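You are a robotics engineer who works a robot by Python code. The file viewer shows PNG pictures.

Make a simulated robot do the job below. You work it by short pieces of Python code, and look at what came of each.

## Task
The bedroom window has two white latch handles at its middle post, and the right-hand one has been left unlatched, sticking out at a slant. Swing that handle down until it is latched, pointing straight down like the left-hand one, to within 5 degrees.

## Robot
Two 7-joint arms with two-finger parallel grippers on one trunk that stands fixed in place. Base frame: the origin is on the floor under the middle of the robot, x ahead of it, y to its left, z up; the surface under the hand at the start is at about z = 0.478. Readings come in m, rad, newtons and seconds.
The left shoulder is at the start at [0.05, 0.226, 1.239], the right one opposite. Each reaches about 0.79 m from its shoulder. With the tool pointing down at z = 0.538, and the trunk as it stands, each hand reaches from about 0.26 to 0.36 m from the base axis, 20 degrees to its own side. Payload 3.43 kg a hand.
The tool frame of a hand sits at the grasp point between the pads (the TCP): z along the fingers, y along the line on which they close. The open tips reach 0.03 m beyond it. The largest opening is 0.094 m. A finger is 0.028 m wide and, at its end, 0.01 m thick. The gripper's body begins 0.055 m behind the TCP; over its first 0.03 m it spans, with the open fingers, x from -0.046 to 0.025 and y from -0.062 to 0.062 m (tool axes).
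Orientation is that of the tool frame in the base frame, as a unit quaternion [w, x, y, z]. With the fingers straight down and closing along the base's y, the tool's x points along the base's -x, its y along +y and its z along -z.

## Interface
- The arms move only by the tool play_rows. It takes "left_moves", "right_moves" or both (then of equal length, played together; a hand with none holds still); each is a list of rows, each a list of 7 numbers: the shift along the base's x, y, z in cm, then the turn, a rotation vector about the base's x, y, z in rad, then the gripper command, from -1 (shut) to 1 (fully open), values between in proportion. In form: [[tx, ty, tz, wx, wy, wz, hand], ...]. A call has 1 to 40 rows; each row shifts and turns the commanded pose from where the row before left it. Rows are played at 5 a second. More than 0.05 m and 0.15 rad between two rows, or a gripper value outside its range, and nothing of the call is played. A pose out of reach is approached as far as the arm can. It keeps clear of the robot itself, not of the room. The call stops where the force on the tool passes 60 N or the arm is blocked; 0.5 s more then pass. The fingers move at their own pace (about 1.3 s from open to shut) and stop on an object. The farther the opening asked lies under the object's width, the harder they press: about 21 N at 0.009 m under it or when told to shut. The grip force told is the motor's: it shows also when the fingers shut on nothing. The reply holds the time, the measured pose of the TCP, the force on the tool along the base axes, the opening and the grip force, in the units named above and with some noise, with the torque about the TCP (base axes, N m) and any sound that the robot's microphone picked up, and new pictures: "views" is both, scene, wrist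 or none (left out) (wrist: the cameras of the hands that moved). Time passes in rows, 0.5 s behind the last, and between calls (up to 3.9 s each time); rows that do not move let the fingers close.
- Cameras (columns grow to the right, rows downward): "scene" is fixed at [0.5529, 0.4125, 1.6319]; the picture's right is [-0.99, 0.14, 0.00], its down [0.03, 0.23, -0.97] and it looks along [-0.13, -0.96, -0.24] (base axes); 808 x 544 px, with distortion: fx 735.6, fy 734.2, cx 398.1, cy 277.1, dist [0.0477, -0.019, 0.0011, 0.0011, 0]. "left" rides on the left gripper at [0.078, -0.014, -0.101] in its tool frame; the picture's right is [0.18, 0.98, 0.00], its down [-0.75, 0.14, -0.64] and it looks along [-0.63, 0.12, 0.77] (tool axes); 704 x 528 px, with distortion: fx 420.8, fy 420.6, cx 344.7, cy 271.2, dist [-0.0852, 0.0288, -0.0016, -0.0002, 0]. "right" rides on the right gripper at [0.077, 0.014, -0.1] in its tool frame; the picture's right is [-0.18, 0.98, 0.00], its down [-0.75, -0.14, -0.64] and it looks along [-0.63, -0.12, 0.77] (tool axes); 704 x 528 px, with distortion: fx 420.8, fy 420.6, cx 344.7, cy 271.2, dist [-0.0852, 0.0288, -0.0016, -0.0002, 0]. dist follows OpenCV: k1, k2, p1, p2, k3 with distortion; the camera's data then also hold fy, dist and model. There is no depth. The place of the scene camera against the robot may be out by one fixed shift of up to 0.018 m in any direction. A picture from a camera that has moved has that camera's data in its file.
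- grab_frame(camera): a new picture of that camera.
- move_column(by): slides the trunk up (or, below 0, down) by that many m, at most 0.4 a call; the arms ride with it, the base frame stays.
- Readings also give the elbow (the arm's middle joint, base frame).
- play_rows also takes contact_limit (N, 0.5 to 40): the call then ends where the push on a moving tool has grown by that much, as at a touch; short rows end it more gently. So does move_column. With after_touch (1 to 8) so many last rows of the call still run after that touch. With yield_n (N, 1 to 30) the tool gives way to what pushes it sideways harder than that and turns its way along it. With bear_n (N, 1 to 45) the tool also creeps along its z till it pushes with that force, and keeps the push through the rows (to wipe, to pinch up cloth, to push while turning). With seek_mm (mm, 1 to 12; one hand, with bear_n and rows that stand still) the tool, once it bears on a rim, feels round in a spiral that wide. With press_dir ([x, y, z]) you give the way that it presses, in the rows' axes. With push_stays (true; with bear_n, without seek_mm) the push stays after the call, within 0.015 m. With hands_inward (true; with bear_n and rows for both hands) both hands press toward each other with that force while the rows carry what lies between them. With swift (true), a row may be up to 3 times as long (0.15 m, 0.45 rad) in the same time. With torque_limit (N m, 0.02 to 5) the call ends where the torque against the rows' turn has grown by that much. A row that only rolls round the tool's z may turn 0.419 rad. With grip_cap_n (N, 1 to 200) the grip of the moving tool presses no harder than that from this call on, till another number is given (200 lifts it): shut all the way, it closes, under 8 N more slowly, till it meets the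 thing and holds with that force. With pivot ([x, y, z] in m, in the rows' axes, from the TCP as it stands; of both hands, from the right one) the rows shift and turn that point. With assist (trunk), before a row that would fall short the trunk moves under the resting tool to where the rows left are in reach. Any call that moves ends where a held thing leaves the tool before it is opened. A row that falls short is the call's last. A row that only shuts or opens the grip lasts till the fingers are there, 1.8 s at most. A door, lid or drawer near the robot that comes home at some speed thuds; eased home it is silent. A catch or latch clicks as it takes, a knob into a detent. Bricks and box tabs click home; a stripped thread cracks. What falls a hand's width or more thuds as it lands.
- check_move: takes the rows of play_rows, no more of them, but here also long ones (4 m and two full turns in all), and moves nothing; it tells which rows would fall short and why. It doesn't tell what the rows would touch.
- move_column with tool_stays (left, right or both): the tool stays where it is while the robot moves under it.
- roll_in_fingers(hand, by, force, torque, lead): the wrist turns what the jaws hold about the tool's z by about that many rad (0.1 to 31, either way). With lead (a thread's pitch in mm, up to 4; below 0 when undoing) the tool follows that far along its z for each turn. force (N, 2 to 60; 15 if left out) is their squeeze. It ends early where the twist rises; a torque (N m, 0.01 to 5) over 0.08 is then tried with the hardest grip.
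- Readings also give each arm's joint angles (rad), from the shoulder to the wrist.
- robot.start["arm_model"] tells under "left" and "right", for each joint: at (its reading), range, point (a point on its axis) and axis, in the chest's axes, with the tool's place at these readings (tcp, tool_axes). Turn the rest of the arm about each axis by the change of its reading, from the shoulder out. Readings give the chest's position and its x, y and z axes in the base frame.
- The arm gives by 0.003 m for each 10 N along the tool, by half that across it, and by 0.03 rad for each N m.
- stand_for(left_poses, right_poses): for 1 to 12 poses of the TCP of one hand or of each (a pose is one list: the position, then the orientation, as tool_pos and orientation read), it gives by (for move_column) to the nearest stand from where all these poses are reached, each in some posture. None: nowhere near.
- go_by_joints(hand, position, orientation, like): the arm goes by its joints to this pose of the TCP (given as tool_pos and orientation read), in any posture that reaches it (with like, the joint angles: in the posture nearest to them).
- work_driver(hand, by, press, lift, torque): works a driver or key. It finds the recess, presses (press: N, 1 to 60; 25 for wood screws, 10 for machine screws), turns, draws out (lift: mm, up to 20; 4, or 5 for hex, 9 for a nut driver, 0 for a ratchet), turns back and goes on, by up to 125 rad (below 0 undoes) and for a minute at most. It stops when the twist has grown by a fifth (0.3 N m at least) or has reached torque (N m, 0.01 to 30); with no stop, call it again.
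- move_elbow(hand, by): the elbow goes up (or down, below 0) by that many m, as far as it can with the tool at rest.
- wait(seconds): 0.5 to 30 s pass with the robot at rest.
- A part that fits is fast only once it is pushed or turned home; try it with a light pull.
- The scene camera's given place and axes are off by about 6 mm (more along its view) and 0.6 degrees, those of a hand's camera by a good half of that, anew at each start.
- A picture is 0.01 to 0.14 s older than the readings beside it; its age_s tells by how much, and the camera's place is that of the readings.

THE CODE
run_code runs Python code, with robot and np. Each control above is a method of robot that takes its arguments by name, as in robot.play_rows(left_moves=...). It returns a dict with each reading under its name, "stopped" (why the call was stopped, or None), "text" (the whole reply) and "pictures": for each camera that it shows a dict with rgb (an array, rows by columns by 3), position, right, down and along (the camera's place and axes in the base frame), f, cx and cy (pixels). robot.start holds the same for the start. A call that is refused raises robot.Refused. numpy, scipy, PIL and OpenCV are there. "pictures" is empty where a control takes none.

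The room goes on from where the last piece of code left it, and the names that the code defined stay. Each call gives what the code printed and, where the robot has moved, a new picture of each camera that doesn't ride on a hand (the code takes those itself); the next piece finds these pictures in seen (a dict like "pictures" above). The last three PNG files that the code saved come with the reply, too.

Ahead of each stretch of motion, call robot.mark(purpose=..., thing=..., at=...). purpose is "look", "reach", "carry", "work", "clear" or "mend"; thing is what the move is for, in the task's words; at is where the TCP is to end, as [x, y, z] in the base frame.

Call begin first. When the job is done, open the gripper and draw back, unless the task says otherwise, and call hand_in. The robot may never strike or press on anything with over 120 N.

Request:
begin()

```text
The code runs in /workdir/runs/start0.
t: 0.0
left_tool_pos: [0.4105, -0.0006, 1.4344]
left_orientation: [-0.001, 0.0, 1.0, 0.0]
left_force: [0.2, -0.4, -1.0]
left_wrist_torque: [-0.03, -0.02, 0.0]
left_grip_width: 0.094
left_finger_force: 0.0
left_joint angles: [2.55, -0.089, -2.007, 0.716, -0.552, 2.011, -2.325]
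left_elbow: [0.2266, 0.1821, 1.4852]
right_tool_pos: [0.2698, -0.4153, 1.4351]
right_orientation: [0.0, 0.0, 1.0, 0.0]
right_force: [-0.3, -0.7, -0.2]
right_wrist_torque: [0.03, 0.01, 0.0]
right_grip_width: 0.0937
right_finger_force: 0.1
right_joint angles: [2.538, -0.281, 1.445, 1.403, 0.634, 2.011, 1.73]
right_elbow: [0.2189, -0.1616, 1.4863]
trunk travel left (down, up): [-0.267, 0.0]
chest position: [0.0006, -0.0004, 1.2391]
chest axes: [[1.0, 0.0, 0.0], [0.0, 1.0, 0.0], [0.0, 0.0, 1.0]]
at 0 s; pictures: scene
```

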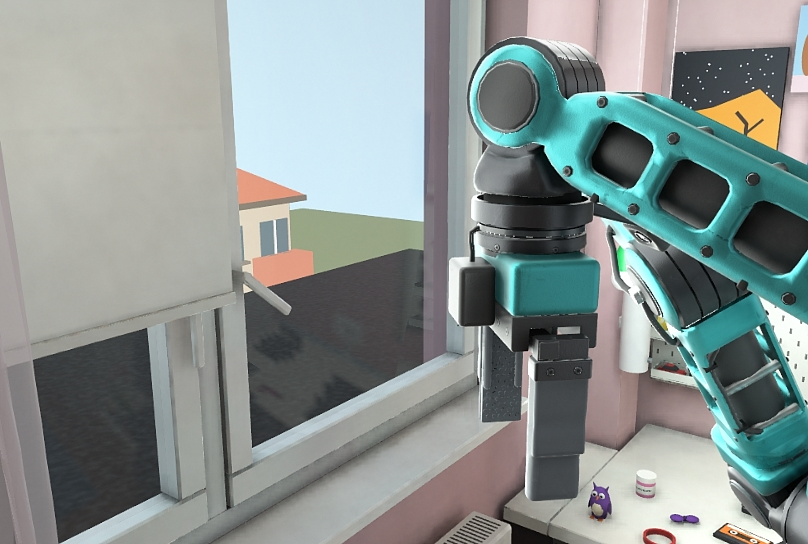

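```python
from PIL import Image
import cv2
print(robot.start.keys())
print(robot.start['arm_model'])
P={}
for c in ['scene','left','right']:
    r=robot.grab_frame(camera=c)
    p=r['pictures'][c]; P[c]=p
    print(c,{k:v for k,v in p.items() if k!='rgb'})
    if c!='scene': Image.fromarray(p['rgb']).save(f'{c}0.png')
im=Image.fromarray(P['scene']['rgb']).crop((150,220,350,400)).resize((1200,1080),Image.BICUBIC); im.save('crop.png')
```

```text
dict_keys(['stopped', 'text', 't', 'left_tool_pos', 'left_orientation', 'left_force', 'left_wrist_torque', 'left_grip_width', 'left_finger_force', 'left_joint angles', 'left_elbow', 'right_tool_pos', 'right_orientation', 'right_force', 'right_wrist_torque', 'right_grip_width', 'right_finger_force', 'right_joint angles', 'right_elbow', 'trunk travel left (down, up)', 'chest position', 'chest axes', 'pictures', 'arm_model'])
{'left': {'at': [2.55045, -0.08866, -2.00661, 0.71611, -0.55187, 2.00992, -2.32495], 'range': [[-1.15192, 2.96706], [-0.40143, 2.56563], [-2.56563, 2.56563], [0.03491, 2.51327], [-2.86234, 2.86234], [-2.00713, 2.00713], [-3.00197, 3.00197]], 'point': [[0.05, 0.1612, 0.0], [0.05, 0.2256, 0.0], [0.1006, 0.2175, 0.0754], [0.2247, 0.1806, 0.2452], [0.2857, 0.131, 0.3007], [0.4095, -0.0008, 0.3858], [0.4096, -0.0008, 0.3308]], 'axis': [[0.0, -1.0, 0.0], [-0.8303, 0.0, 0.5572], [-0.5551, 0.0886, -0.8271], [0.7736, 0.4204, -0.4741], [-0.6194, 0.6596, -0.4257], [0.7289, 0.6846, 0.0003], [-0.0006, 0.0002, 1.0]], 'slides': [False, False, False, False, False, False, False], 'tcp': [0.4096, -0.0009, 0.1958], 'tool_axes': [[-1.0, 0.0001, -0.0006], [0.0001, 1.0, -0.0002], [0.0006, -0.0002, -1.0]]}, 'right': {'at': [2.53701, -0.28065, 1.44496, 1.40307, 0.63268, 2.00992, 1.7298], 'range': [[-1.15192, 2.96706], [-0.40143, 2.56563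], [-2.56563, 2.56563], [0.03491, 2.51327], [-2.86234, 2.86234], [-2.00713, 2.00713], [-3.00197, 3.00197]], 'point': [[0.05, -0.1612, 0.0], [0.05, -0.2256, 0.0], [0.0998, -0.2004, 0.0721], [0.217, -0.1605, 0.2461], [0.241, -0.236, 0.3007], [0.2697, -0.4146, 0.3857], [0.2697, -0.4146, 0.3307]], 'axis': [[0.0, -1.0, 0.0], [0.8228, 0.0, -0.5684], [0.5461, 0.277, 0.7906], [0.836, -0.1206, -0.5352], [0.1433, -0.8937, 0.4252], [0.9874, 0.1584, 0.0], [0.0, -0.0001, -1.0]], 'slides': [False, False, False, False, False, False, False], 'tcp': [0.2697, -0.4146, 0.1957], 'tool_axes': [[-1.0, 0.0, 0.0], [0.0, 1.0, -0.0001], [0.0, -0.0001, -1.0]]}}
scene {'position': array([0.5529, 0.4125, 1.6319]), 'right': array([-0.9906,  0.1369,  0.    ]), 'down': array([ 0.0324,  0.2346, -0.9715]), 'along': array([-0.133 , -0.9624, -0.2369]), 'f': 735.6, 'cx': 398.1, 'cy': 277.1, 'fy': 734.2, 'dist': array([ 0.0477, -0.019 ,  0.0011,  0.0011,  0.    ]), 'model': 'radial', 'age_s': 0.06}
left {'position': array([ 0.3316, -0.0148,  1.5367]), 'right': array([-0.1845,  0.9828, -0.0012]), 'down': array([0.7522, 0.142 , 0.6435]), 'along': array([ 0.6325,  0.1178, -0.7655]), 'f': 420.8, 'cx': 344.7, 'cy': 271.2, 'fy': 420.6, 'dist': array([-0.0852,  0.0288, -0.0016, -0.0002,  0.    ]), 'model': 'radial', 'age_s': 0.045}
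right {'position': array([ 0.1938, -0.4002,  1.5363]), 'right': array([ 1.833e-01,  9.830e-01, -2.000e-04]), 'down': array([ 0.7536, -0.1404,  0.6422]), 'along': array([ 0.6313, -0.118 , -0.7665]), 'f': 420.8, 'cx': 344.7, 'cy': 271.2, 'fy': 420.6, 'dist': array([-0.0852,  0.0288, -0.0016, -0.0002,  0.    ]), 'model': 'radial', 'age_s': 0.042}
at 0 s; pictures: left0.png, right0.png, crop.png
```

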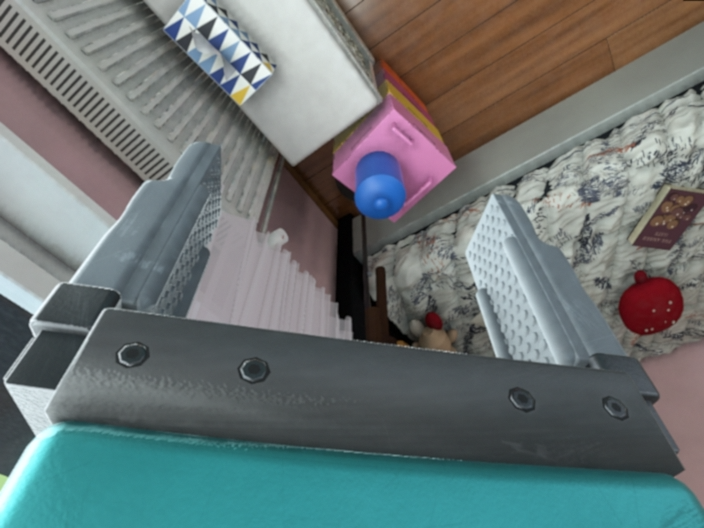

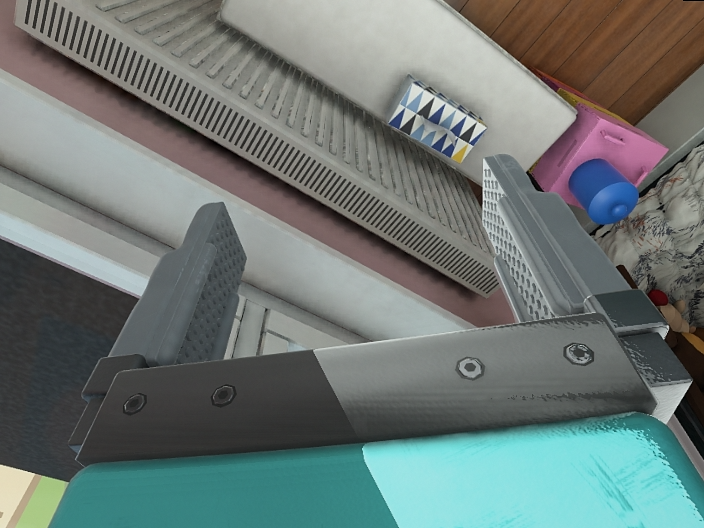

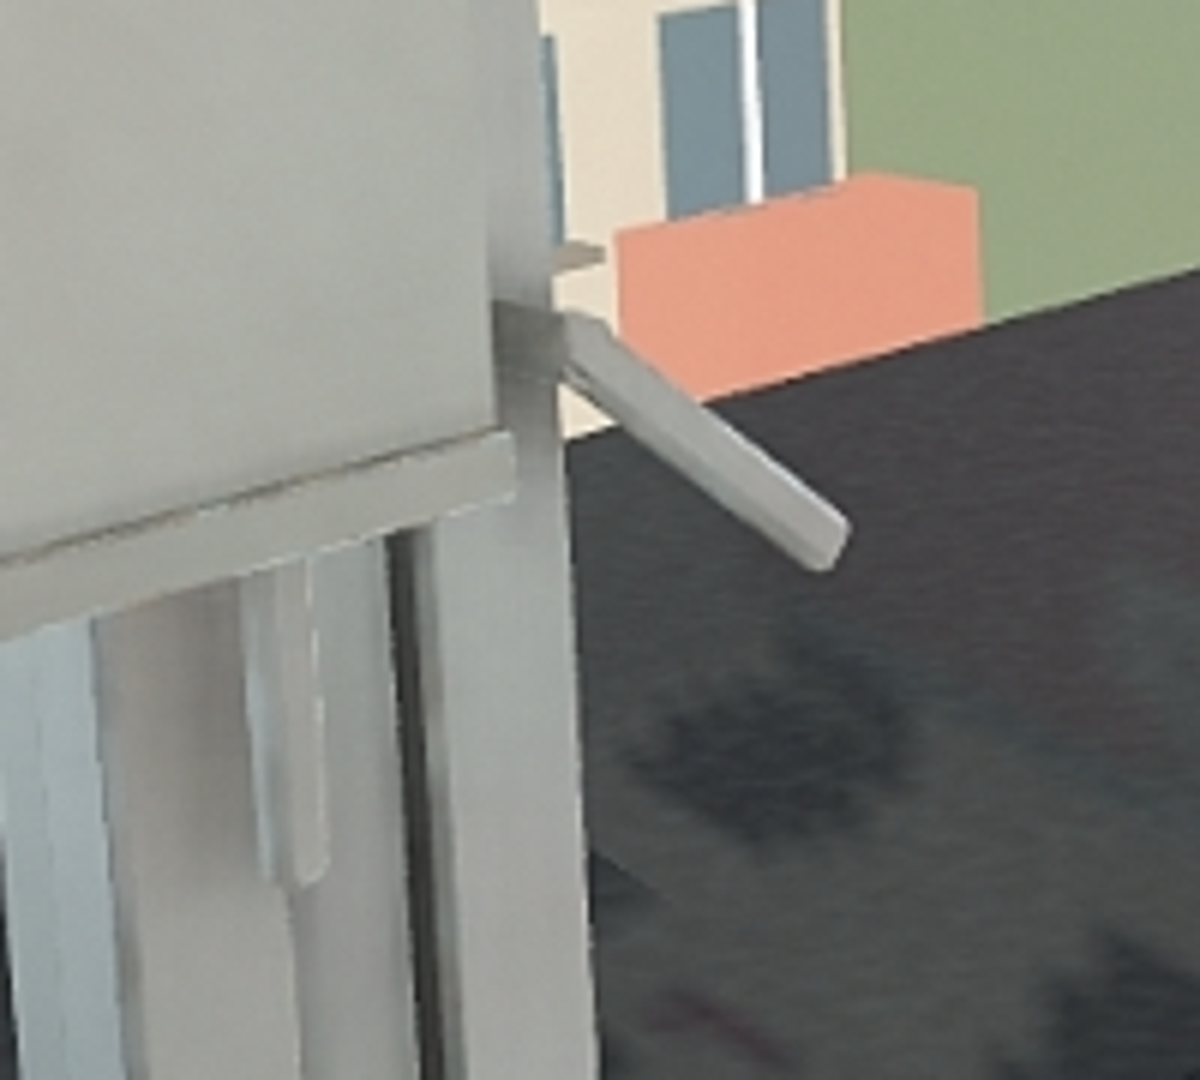

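```python
def ray(p,u,v):
    K=np.array([[p['f'],0,p['cx']],[0,p['fy'],p['cy']],[0,0,1]])
    x,y=cv2.undistortPoints(np.array([[[u,v]]],float),K,np.array(p['dist']))[0,0]
    d=x*p['right']+y*p['down']+p['along']; return d/np.linalg.norm(d)
def proj(p,X):
    X=np.atleast_2d(X)-p['position']
    c=np.stack([X@p['right'],X@p['down'],X@p['along']],1)
    K=np.array([[p['f'],0,p['cx']],[0,p['fy'],p['cy']],[0,0,1]])
    return cv2.projectPoints(c,np.zeros(3),np.zeros(3),K,np.array(p['dist']))[0][:,0]
def hdir(p,a,b):
    n=np.cross(ray(p,*a),ray(p,*b)); d=np.cross(n,[0,0,1]); d/=np.linalg.norm(d); return d,np.degrees(np.arctan2(d[1],d[0]))
S=P['scene'];R_=P['right'];L_=P['left']
print(hdir(S,(252,447),(447,352)))
print(hdir(S,(232,506),(470,379)))
print(hdir(S,(335,543),(500,429)))
print(hdir(S,(32,345),(234,292)))
print(hdir(R_,(17,27),(487,297)))
print(hdir(R_,(0,68),(470,325)))
def crop(p,box,s,name):
    im=Image.fromarray(p['rgb']).crop(box); im=im.resize((im.width*s,im.height*s),Image.BICUBIC); im.save(name)
crop(S,(100,330,560,544),3,'a.png')
crop(R_,(150,230,420,400),5,'b.png')
crop(S,(0,0,808,544),2,'c.png')
```

```text
(array([ 0.70643235,  0.70778057, -0.        ]), np.float64(45.054621774903765))
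(array([ 0.7232356 ,  0.69060138, -0.        ]), np.float64(43.67773188871466))
(array([ 0.71279852,  0.70136885, -0.        ]), np.float64(44.53693048229721))
(array([ 0.707989  ,  0.70622346, -0.        ]), np.float64(44.92847045129491))
(array([-0.70351829, -0.71067715,  0.        ]), np.float64(-134.70996302544003))
(array([-0.71084075, -0.70335298,  0.        ]), np.float64(-135.30336269679617))
at 0 s; pictures: a.png, b.png, c.png
```

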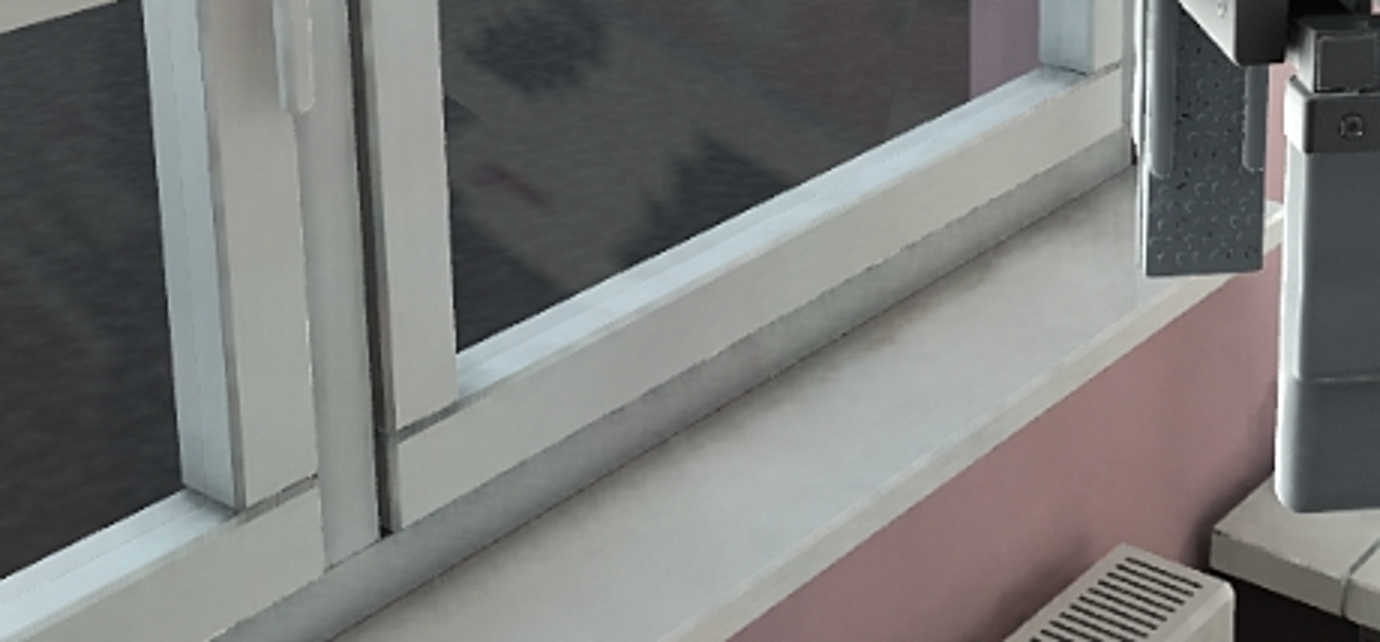

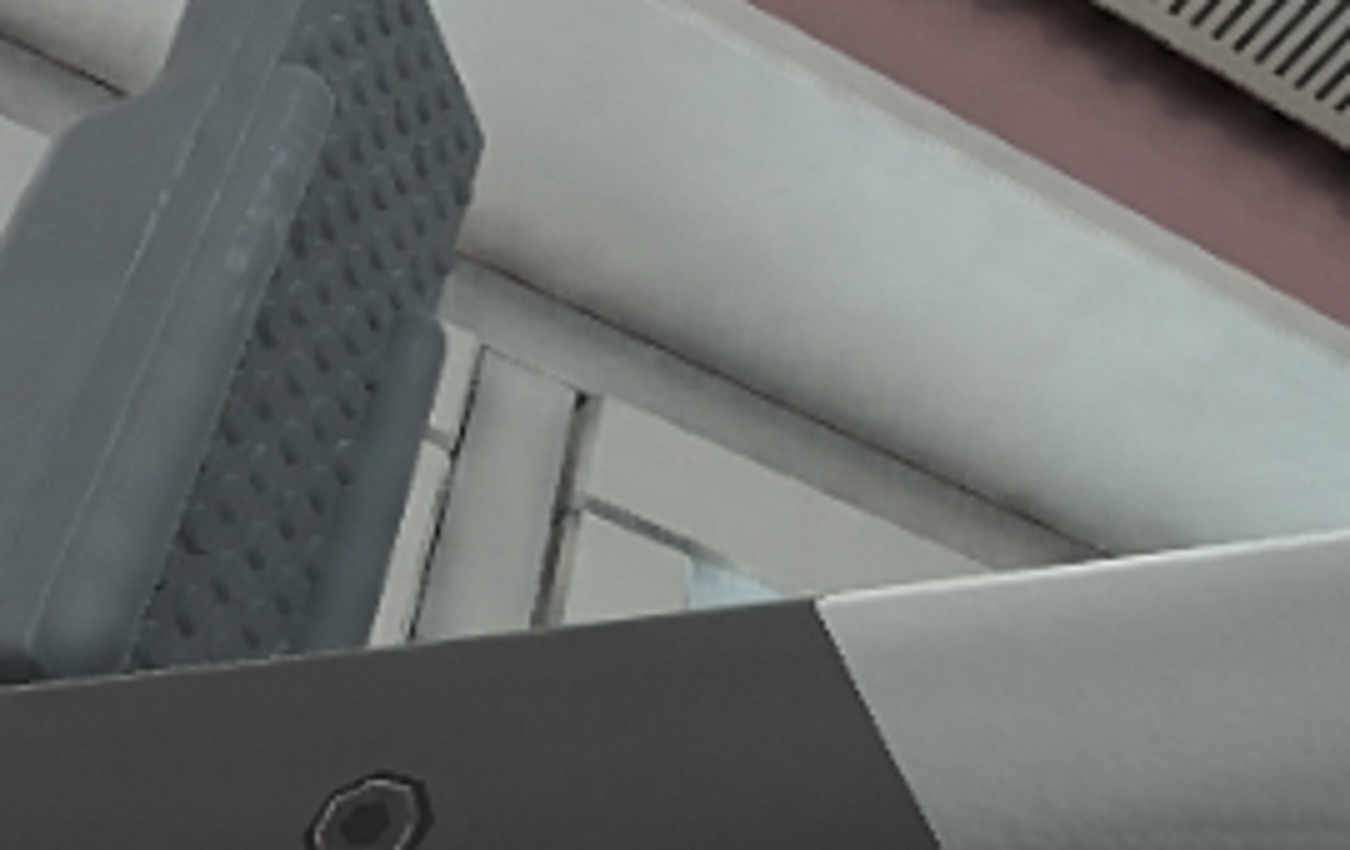

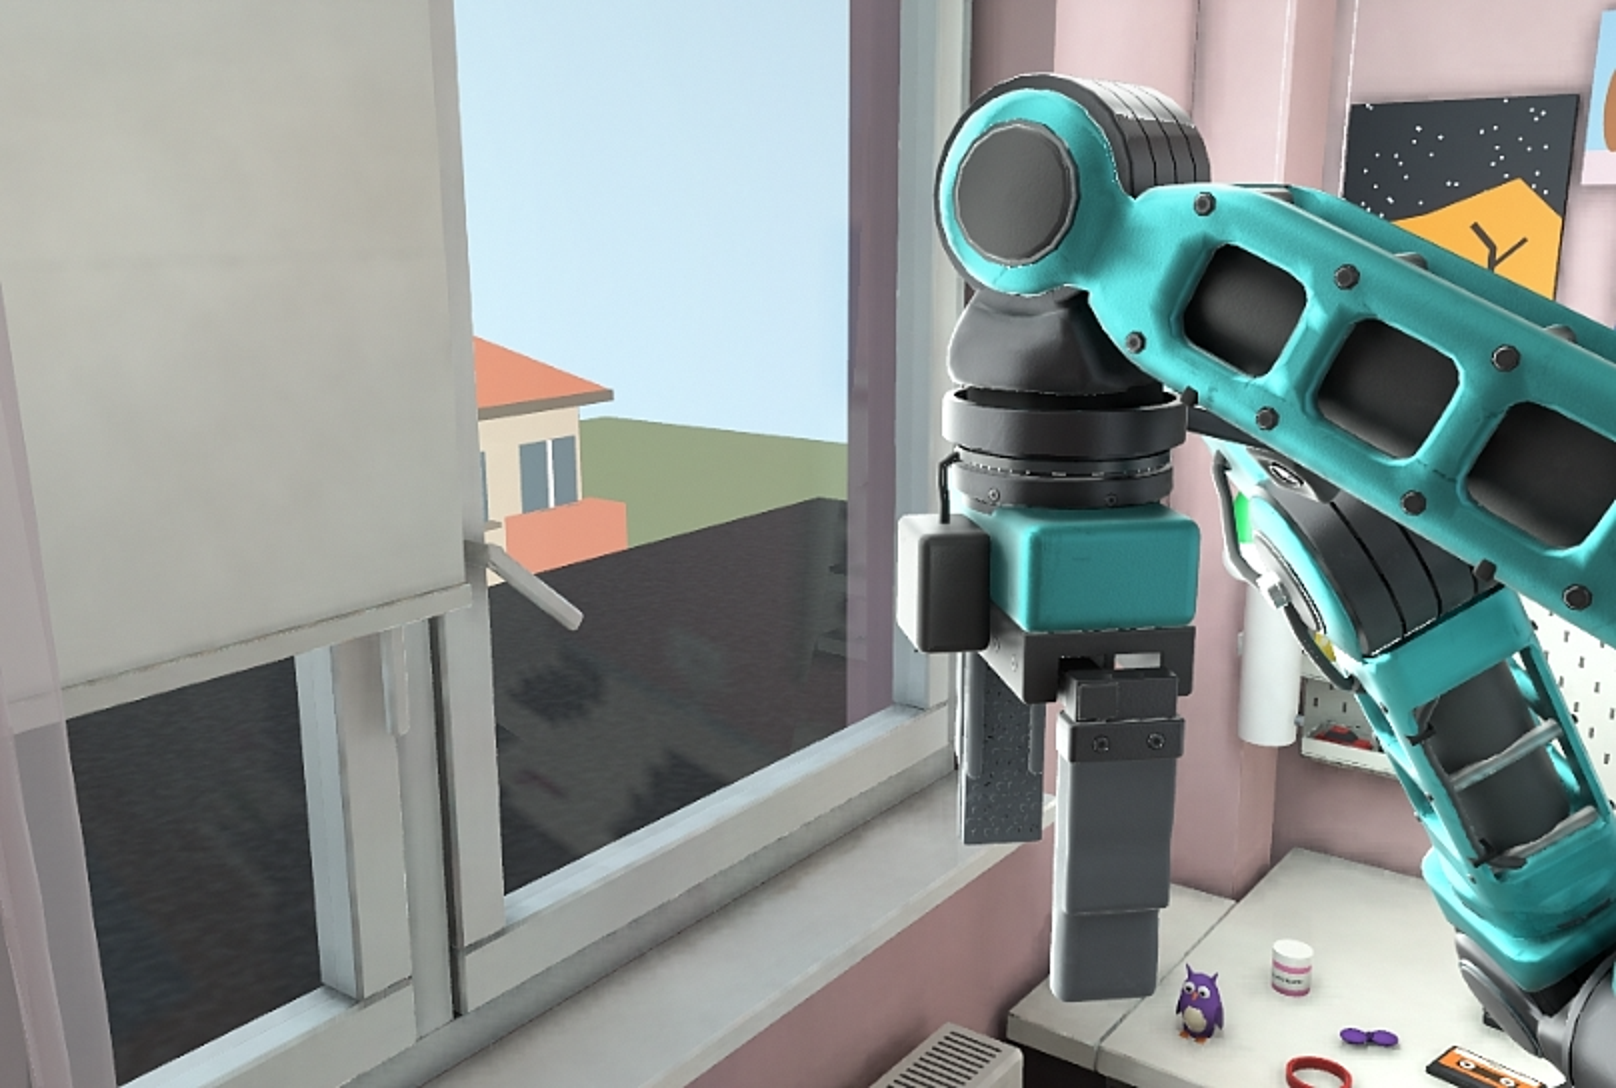

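```python
def tri(obs):
    A=np.zeros((3,3));b=np.zeros(3)
    for p,uv in obs:
        d=ray(p,*uv);M=np.eye(3)-np.outer(d,d);A+=M;b+=M@p['position']
    X=np.linalg.solve(A,b)
    return X,[np.linalg.norm(np.cross(X-p['position'],ray(p,*uv))).round(4) for p,uv in obs]
N=np.array([1,-1,0])/2**.5; RT=np.array([-1,-1,0])/2**.5; UP=np.array([0,0,1.])
def W(X): return np.array([X@RT,X@N,X[2]]).round(4)
def B(r,n,z): return r*RT+n*N+z*UP
for s,r in [((181.7,499.3),(288.4,341)),((206,489),(267,331)),((232.7,506.7),(245.6,297.6)),((232.3,474),(239.6,319.4))]:
    X,e=tri([(S,np.array(s)-.5),(R_,np.array(r)-.5)]);print(X.round(4),W(X),e)
def onplane(p,uv,n):
    d=ray(p,*uv);t=(n-p['position']@N)/(d@N);return p['position']+t*d
for n in [0.80,0.82,0.84,0.86,0.88,0.9]:
    print(n,'pivot',W(onplane(S,(246,277),n)),'tip',W(onplane(S,(288,311),n)),'Ltip',W(onplane(S,(200,367),n)),'blind',W(onplane(S,(235,297),n)))
print(W(np.array(robot.start['right_tool_pos'])),W(np.array([.05,-.226,1.239])))
```

```text
[ 0.7328 -0.6029  1.0538] [-0.0918  0.9445  1.0538] [np.float64(0.0033), np.float64(0.0033)]
[ 0.7021 -0.6325  1.0519] [-0.0492  0.9437  1.0519] [np.float64(0.0025), np.float64(0.0025)]
[ 0.6679 -0.6696  0.9971] [0.0012 0.9458 0.9971] [np.float64(0.0027), np.float64(0.0027)]
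[ 0.6655 -0.669   1.0535] [0.0024 0.9436 1.0535] [np.float64(0.0033), np.float64(0.0033)]
0.8 pivot [-0.0763  0.8     1.4111] tip [-0.0055  0.8     1.3496] Ltip [-0.1551  0.8     1.3139] blind [-0.0957  0.8     1.389 ]
0.82 pivot [-0.059   0.82    1.4048] tip [0.0138 0.82   1.3415] Ltip [-0.14    0.82    1.3049] blind [-0.0789  0.82    1.3821]
0.84 pivot [-0.0417  0.84    1.3985] tip [0.0331 0.84   1.3334] Ltip [-0.125   0.84    1.2958] blind [-0.0622  0.84    1.3751]
0.86 pivot [-0.0244  0.86    1.3922] tip [0.0525 0.86   1.3254] Ltip [-0.1099  0.86    1.2867] blind [-0.0454  0.86    1.3682]
0.88 pivot [-0.0071  0.88    1.3859] tip [0.0718 0.88   1.3173] Ltip [-0.0949  0.88    1.2776] blind [-0.0287  0.88    1.3613]
0.9 pivot [0.0102 0.9    1.3795] tip [0.0911 0.9    1.3093] Ltip [-0.0798  0.9     1.2685] blind [-0.0119  0.9     1.3543]
[0.1029 0.4844 1.4351] [0.1245 0.1952 1.239 ]
at 0 s; pictures: none, as the robot has not moved
```

```python
from scipy.spatial.transform import Rotation as Rot, Slerp
def q2R(q): return Rot.from_quat([q[1],q[2],q[3],q[0]])
def R2q(R):
    x,y,z,w=R.as_quat(); return [w,x,y,z]
def hd(th): return np.sin(th)*RT-np.cos(th)*UP
def toolR(th):
    x=hd(th);z=N;return Rot.from_matrix(np.stack([x,np.cross(z,x),z],1))
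def rows_to(p0,R0,p1,R1,g0,g1,n=None,ease=True):
    rv=(R1*R0.inv()).as_rotvec();d=np.array(p1)-np.array(p0)
    if n is None: n=int(np.ceil(max(np.linalg.norm(d)/0.025,np.linalg.norm(rv)/0.09,2)))
    t=np.linspace(0,1,n+1); s=(3*t**2-2*t**3) if ease else t
    return [[*(d*100*(s[i+1]-s[i])),*(rv*(s[i+1]-s[i])),float(g0+(g1-g0)*t[i+1])] for i in range(n)]
def gcmd(w): return w/0.094*2-1
piv=B(0.024,0.915,1.375);th=np.radians(48)
p0=np.array(robot.start['right_tool_pos']);R0=q2R(robot.start['right_orientation'])
g=piv+0.08*hd(th)-0.015*N
pre=g-0.11*N
print(g,pre,np.linalg.norm((toolR(th)*R0.inv()).as_rotvec()),np.linalg.norm((toolR(th+np.pi)*R0.inv()).as_rotvec()))
rows=rows_to(p0,R0,pre,toolR(th),1,gcmd(.05))
print(len(rows))
r2=rows_to(pre,toolR(th),g,toolR(th),0,0,n=3,ease=False)
r3=[]
ths=np.linspace(th,0,7)
for a,b in zip(ths[:-1],ths[1:]):
    r3+=rows_to(piv+.08*hd(a),toolR(a),piv+.08*hd(b),toolR(b),0,0,n=1)
print(robot.check_move(right_moves=rows+r2+r3)['text'])
print(robot.stand_for(right_poses=[[*pre,*R2q(toolR(th))],[*g,*R2q(toolR(th))],[*(piv+0.08*hd(0)-0.015*N),*R2q(toolR(0))]])['text'])
```

```text
[ 0.57738692 -0.69540529  1.32146955] [ 0.49960517 -0.61762354  1.32146955] 1.5714815594712344 3.1045707440143198
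18
every row is in reach
by: 0.0
at 0 s; pictures: scene
```

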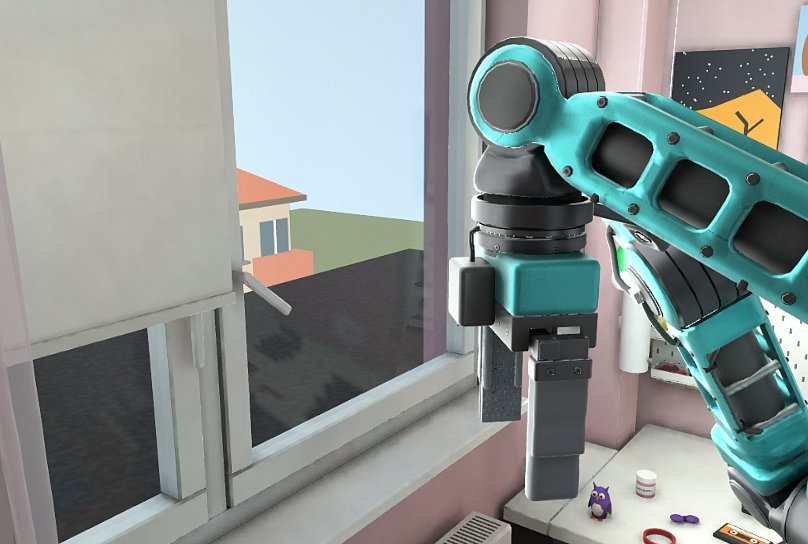

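```python
robot.mark(purpose="reach",thing="right-hand window latch handle",at=[float(v) for v in g])
r=robot.play_rows(right_moves=rows,views='both')
print(r['text'])
P1=r['pictures']
crop(P1['right'],(0,0,704,528),2,'a.png')
print({k:v for k,v in P1['right'].items() if k!='rgb'})
print(proj(P1['right'],np.array([piv,piv+0.11*hd(th)])))
```

```text
t: 4.6
left_tool_pos: [0.4106, -0.0005, 1.4344]
left_orientation: [-0.001, 0.0, 1.0, 0.0]
left_force: [0.3, -0.6, 0.8]
left_wrist_torque: [0.01, 0.02, -0.01]
left_grip_width: 0.094
left_finger_force: 0.0
left_joint angles: [2.55, -0.091, -2.005, 0.71, -0.553, 2.014, -2.327]
left_elbow: [0.2237, 0.182, 1.4852]
right_tool_pos: [0.4998, -0.6186, 1.3213]
right_orientation: [0.485, -0.019, 0.707, -0.515]
right_force: [-0.8, 0.6, 0.4]
right_wrist_torque: [-0.01, 0.0, 0.02]
right_grip_width: 0.05
right_finger_force: 0.1
right_joint angles: [1.625, -0.164, 1.36, 1.744, 2.855, 0.827, 1.012]
right_elbow: [0.3541, -0.1953, 1.2578]
right joints allow a turn about the tool's z of: [2.094, -4.538]
trunk travel left (down, up): [-0.267, 0.0]
chest position: [-0.0005, -0.0009, 1.2381]
chest axes: [[1.0, 0.0, -0.0001], [0.0, 1.0, 0.0], [0.0001, 0.0, 1.0]]
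{'position': array([ 0.3966, -0.5807,  1.2597]), 'right': array([ 0.5619,  0.5595, -0.6093]), 'down': array([-0.121 ,  0.7843,  0.6085]), 'along': array([ 0.8182, -0.2682,  0.5085]), 'f': 420.8, 'cx': 344.7, 'cy': 271.2, 'fy': 420.6, 'dist': array([-0.0852,  0.0288, -0.0016, -0.0002,  0.    ]), 'model': 'radial', 'age_s': 0.031}
[[366.84577094 235.03113998]
 [333.17767038  54.36765006]]
at 5 s; pictures: scene, a.png
```

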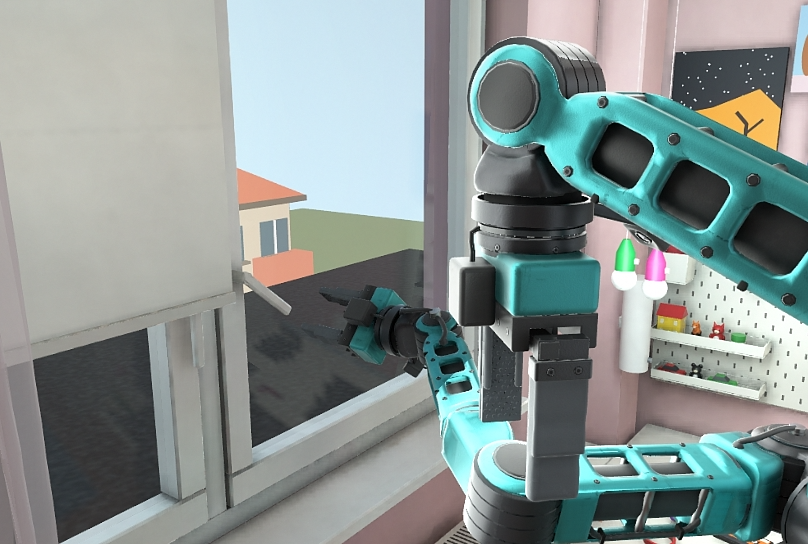

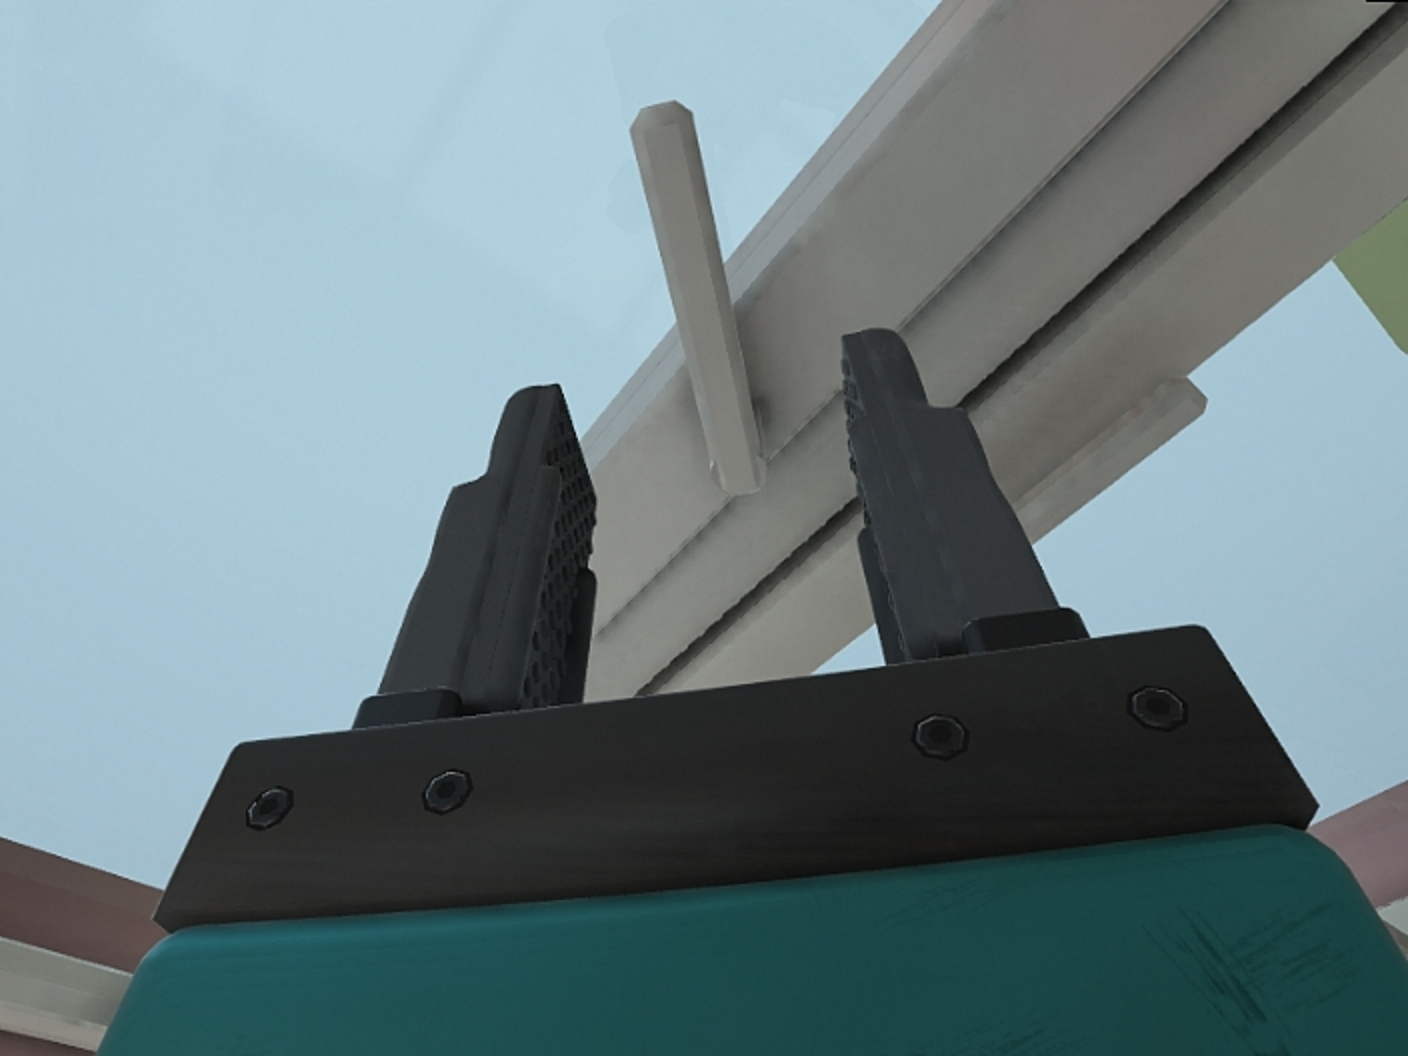

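```python
H=P1['right'];S1=P1['scene']
crop(H,(290,30,420,270),5,'a.png')
crop(S1,(220,255,380,365),8,'b.png')
print('tip',*(lambda X,e:(W(X),e))(*tri([(S1,(287.8,310.5)),(H,(330.3,57))])))
print('hub',*(lambda X,e:(W(X),e))(*tri([(S1,(247,276)),(H,(369,235))])))
print('Ltip',*(lambda X,e:(W(X),e))(*tri([(S1,(199,366)),(H,(595,196))])))
for n in np.arange(.70,.91,.02):
    X=onplane(S1,(235,297),n);print(W(X),proj(H,X).round())
# stile edges on sash plane
for uv in [(400,121),(480,25),(310,228),(500,112),(590,22),(330,283),(600,180),(690,110)]:
    print(uv,W(onplane(H,uv,.944)))
pc=np.array(r['right_tool_pos']);Rc=q2R(r['right_orientation'])
print(proj(S1,np.array([pc+Rc.apply([0,s*.028,.03]) for s in (1,-1)])))
```

```text
tip [0.1061 0.916  1.3036] [np.float64(0.0002), np.float64(0.0002)]
hub [0.0238 0.9144 1.3751] [np.float64(0.0013), np.float64(0.0013)]
Ltip [-0.0698  0.9153  1.2646] [np.float64(0.001), np.float64(0.001)]
[-0.1795  0.7     1.4237] [[617. 717.]]
[-0.1627  0.72    1.4167] [[593. 660.]]
[-0.146   0.74    1.4098] [[572. 609.]]
[-0.1292  0.76    1.4029] [[553. 560.]]
[-0.1124  0.78    1.3959] [[535. 514.]]
[-0.0957  0.8     1.389 ] [[517. 468.]]
[-0.0789  0.82    1.3821] [[500. 423.]]
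[-0.0622  0.84    1.3751] [[482. 380.]]
[-0.0454  0.86    1.3682] [[466. 337.]]
[-0.0287  0.88    1.3613] [[449. 296.]]
[-0.0119  0.9     1.3543] [[433. 256.]]
(400, 121) [0.0479 0.944  1.3123]
(480, 25) [0.0494 0.944  1.2462]
(310, 228) [0.0467 0.944  1.4102]
(500, 112) [0.004  0.944  1.2706]
(590, 22) [0.0037 0.944  1.2074]
(330, 283) [0.0039 0.944  1.4441]
(600, 180) [-0.0864  0.944   1.2572]
(690, 110) [-0.0881  0.944   1.1945]
[[313.87424035 329.86780637]
 [330.47527561 297.14213066]]
at 5 s; pictures: a.png, b.png
```

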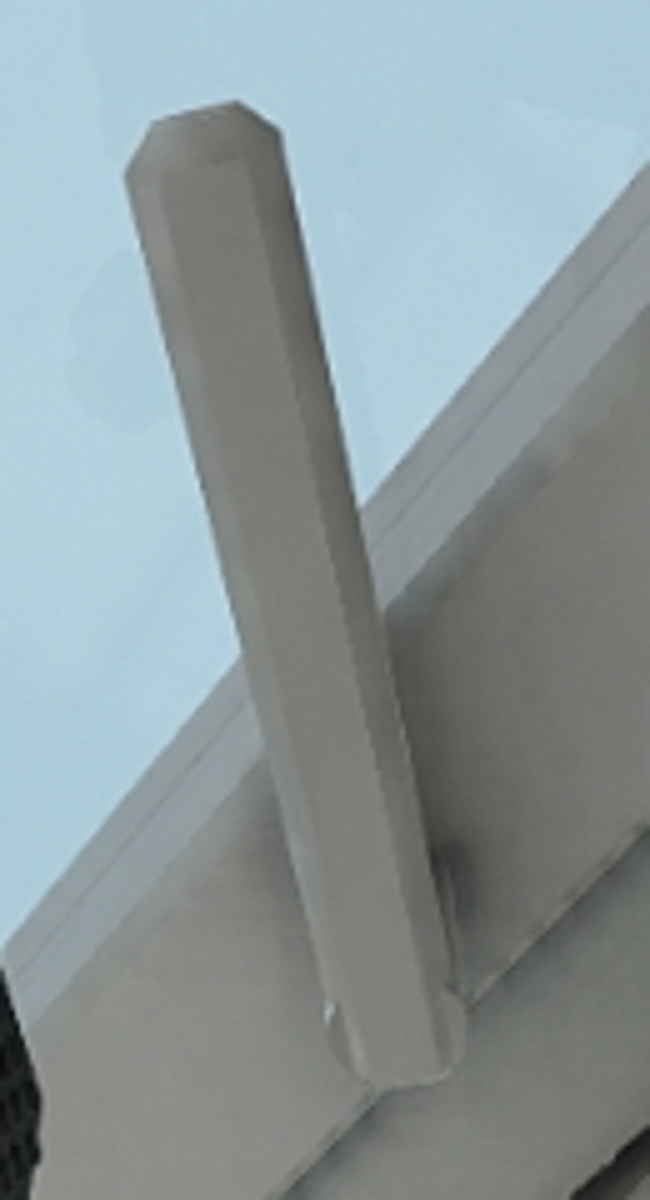

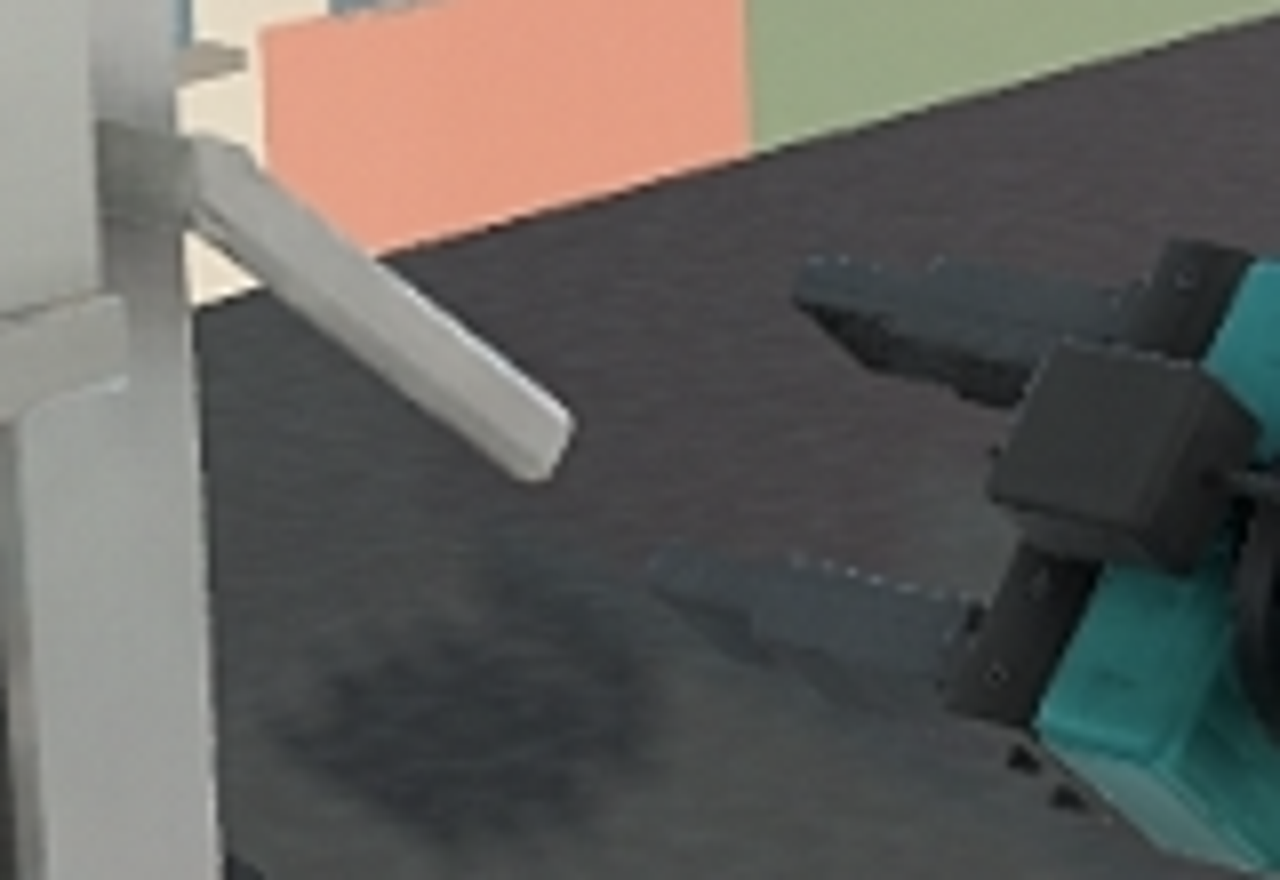

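```python
from PIL import ImageDraw
def overlay(p,box,s,pts,name):
    im=Image.fromarray(p['rgb']).crop(box); im=im.resize((im.width*s,im.height*s),Image.BICUBIC)
    im=im.point(lambda v:int(255*(v/255)**0.65))
    d=ImageDraw.Draw(im)
    for u,v in proj(p,np.array(pts)):
        x=(u+.5-box[0])*s;y=(v+.5-box[1])*s;d.ellipse([x-3,y-3,x+3,y+3],fill='red')
    im.save(name)
def tips(pc,Rc,w): return [pc+Rc.apply([x,s*(w/2+t),.03]) for s in(1,-1) for x in(-.014,.014) for t in (0,.01)]
pl=np.array(r['left_tool_pos']);Rl=q2R(r['left_orientation'])
overlay(S1,(280,270,380,360),10,tips(pc,Rc,.05),'a.png')
overlay(S1,(460,390,600,520),7,tips(pl,Rl,.094),'b.png')
overlay(H,(220,140,500,320),5,tips(pc,Rc,.05),'c.png')
```

```text
at 5 s; pictures: a.png, b.png, c.png
```

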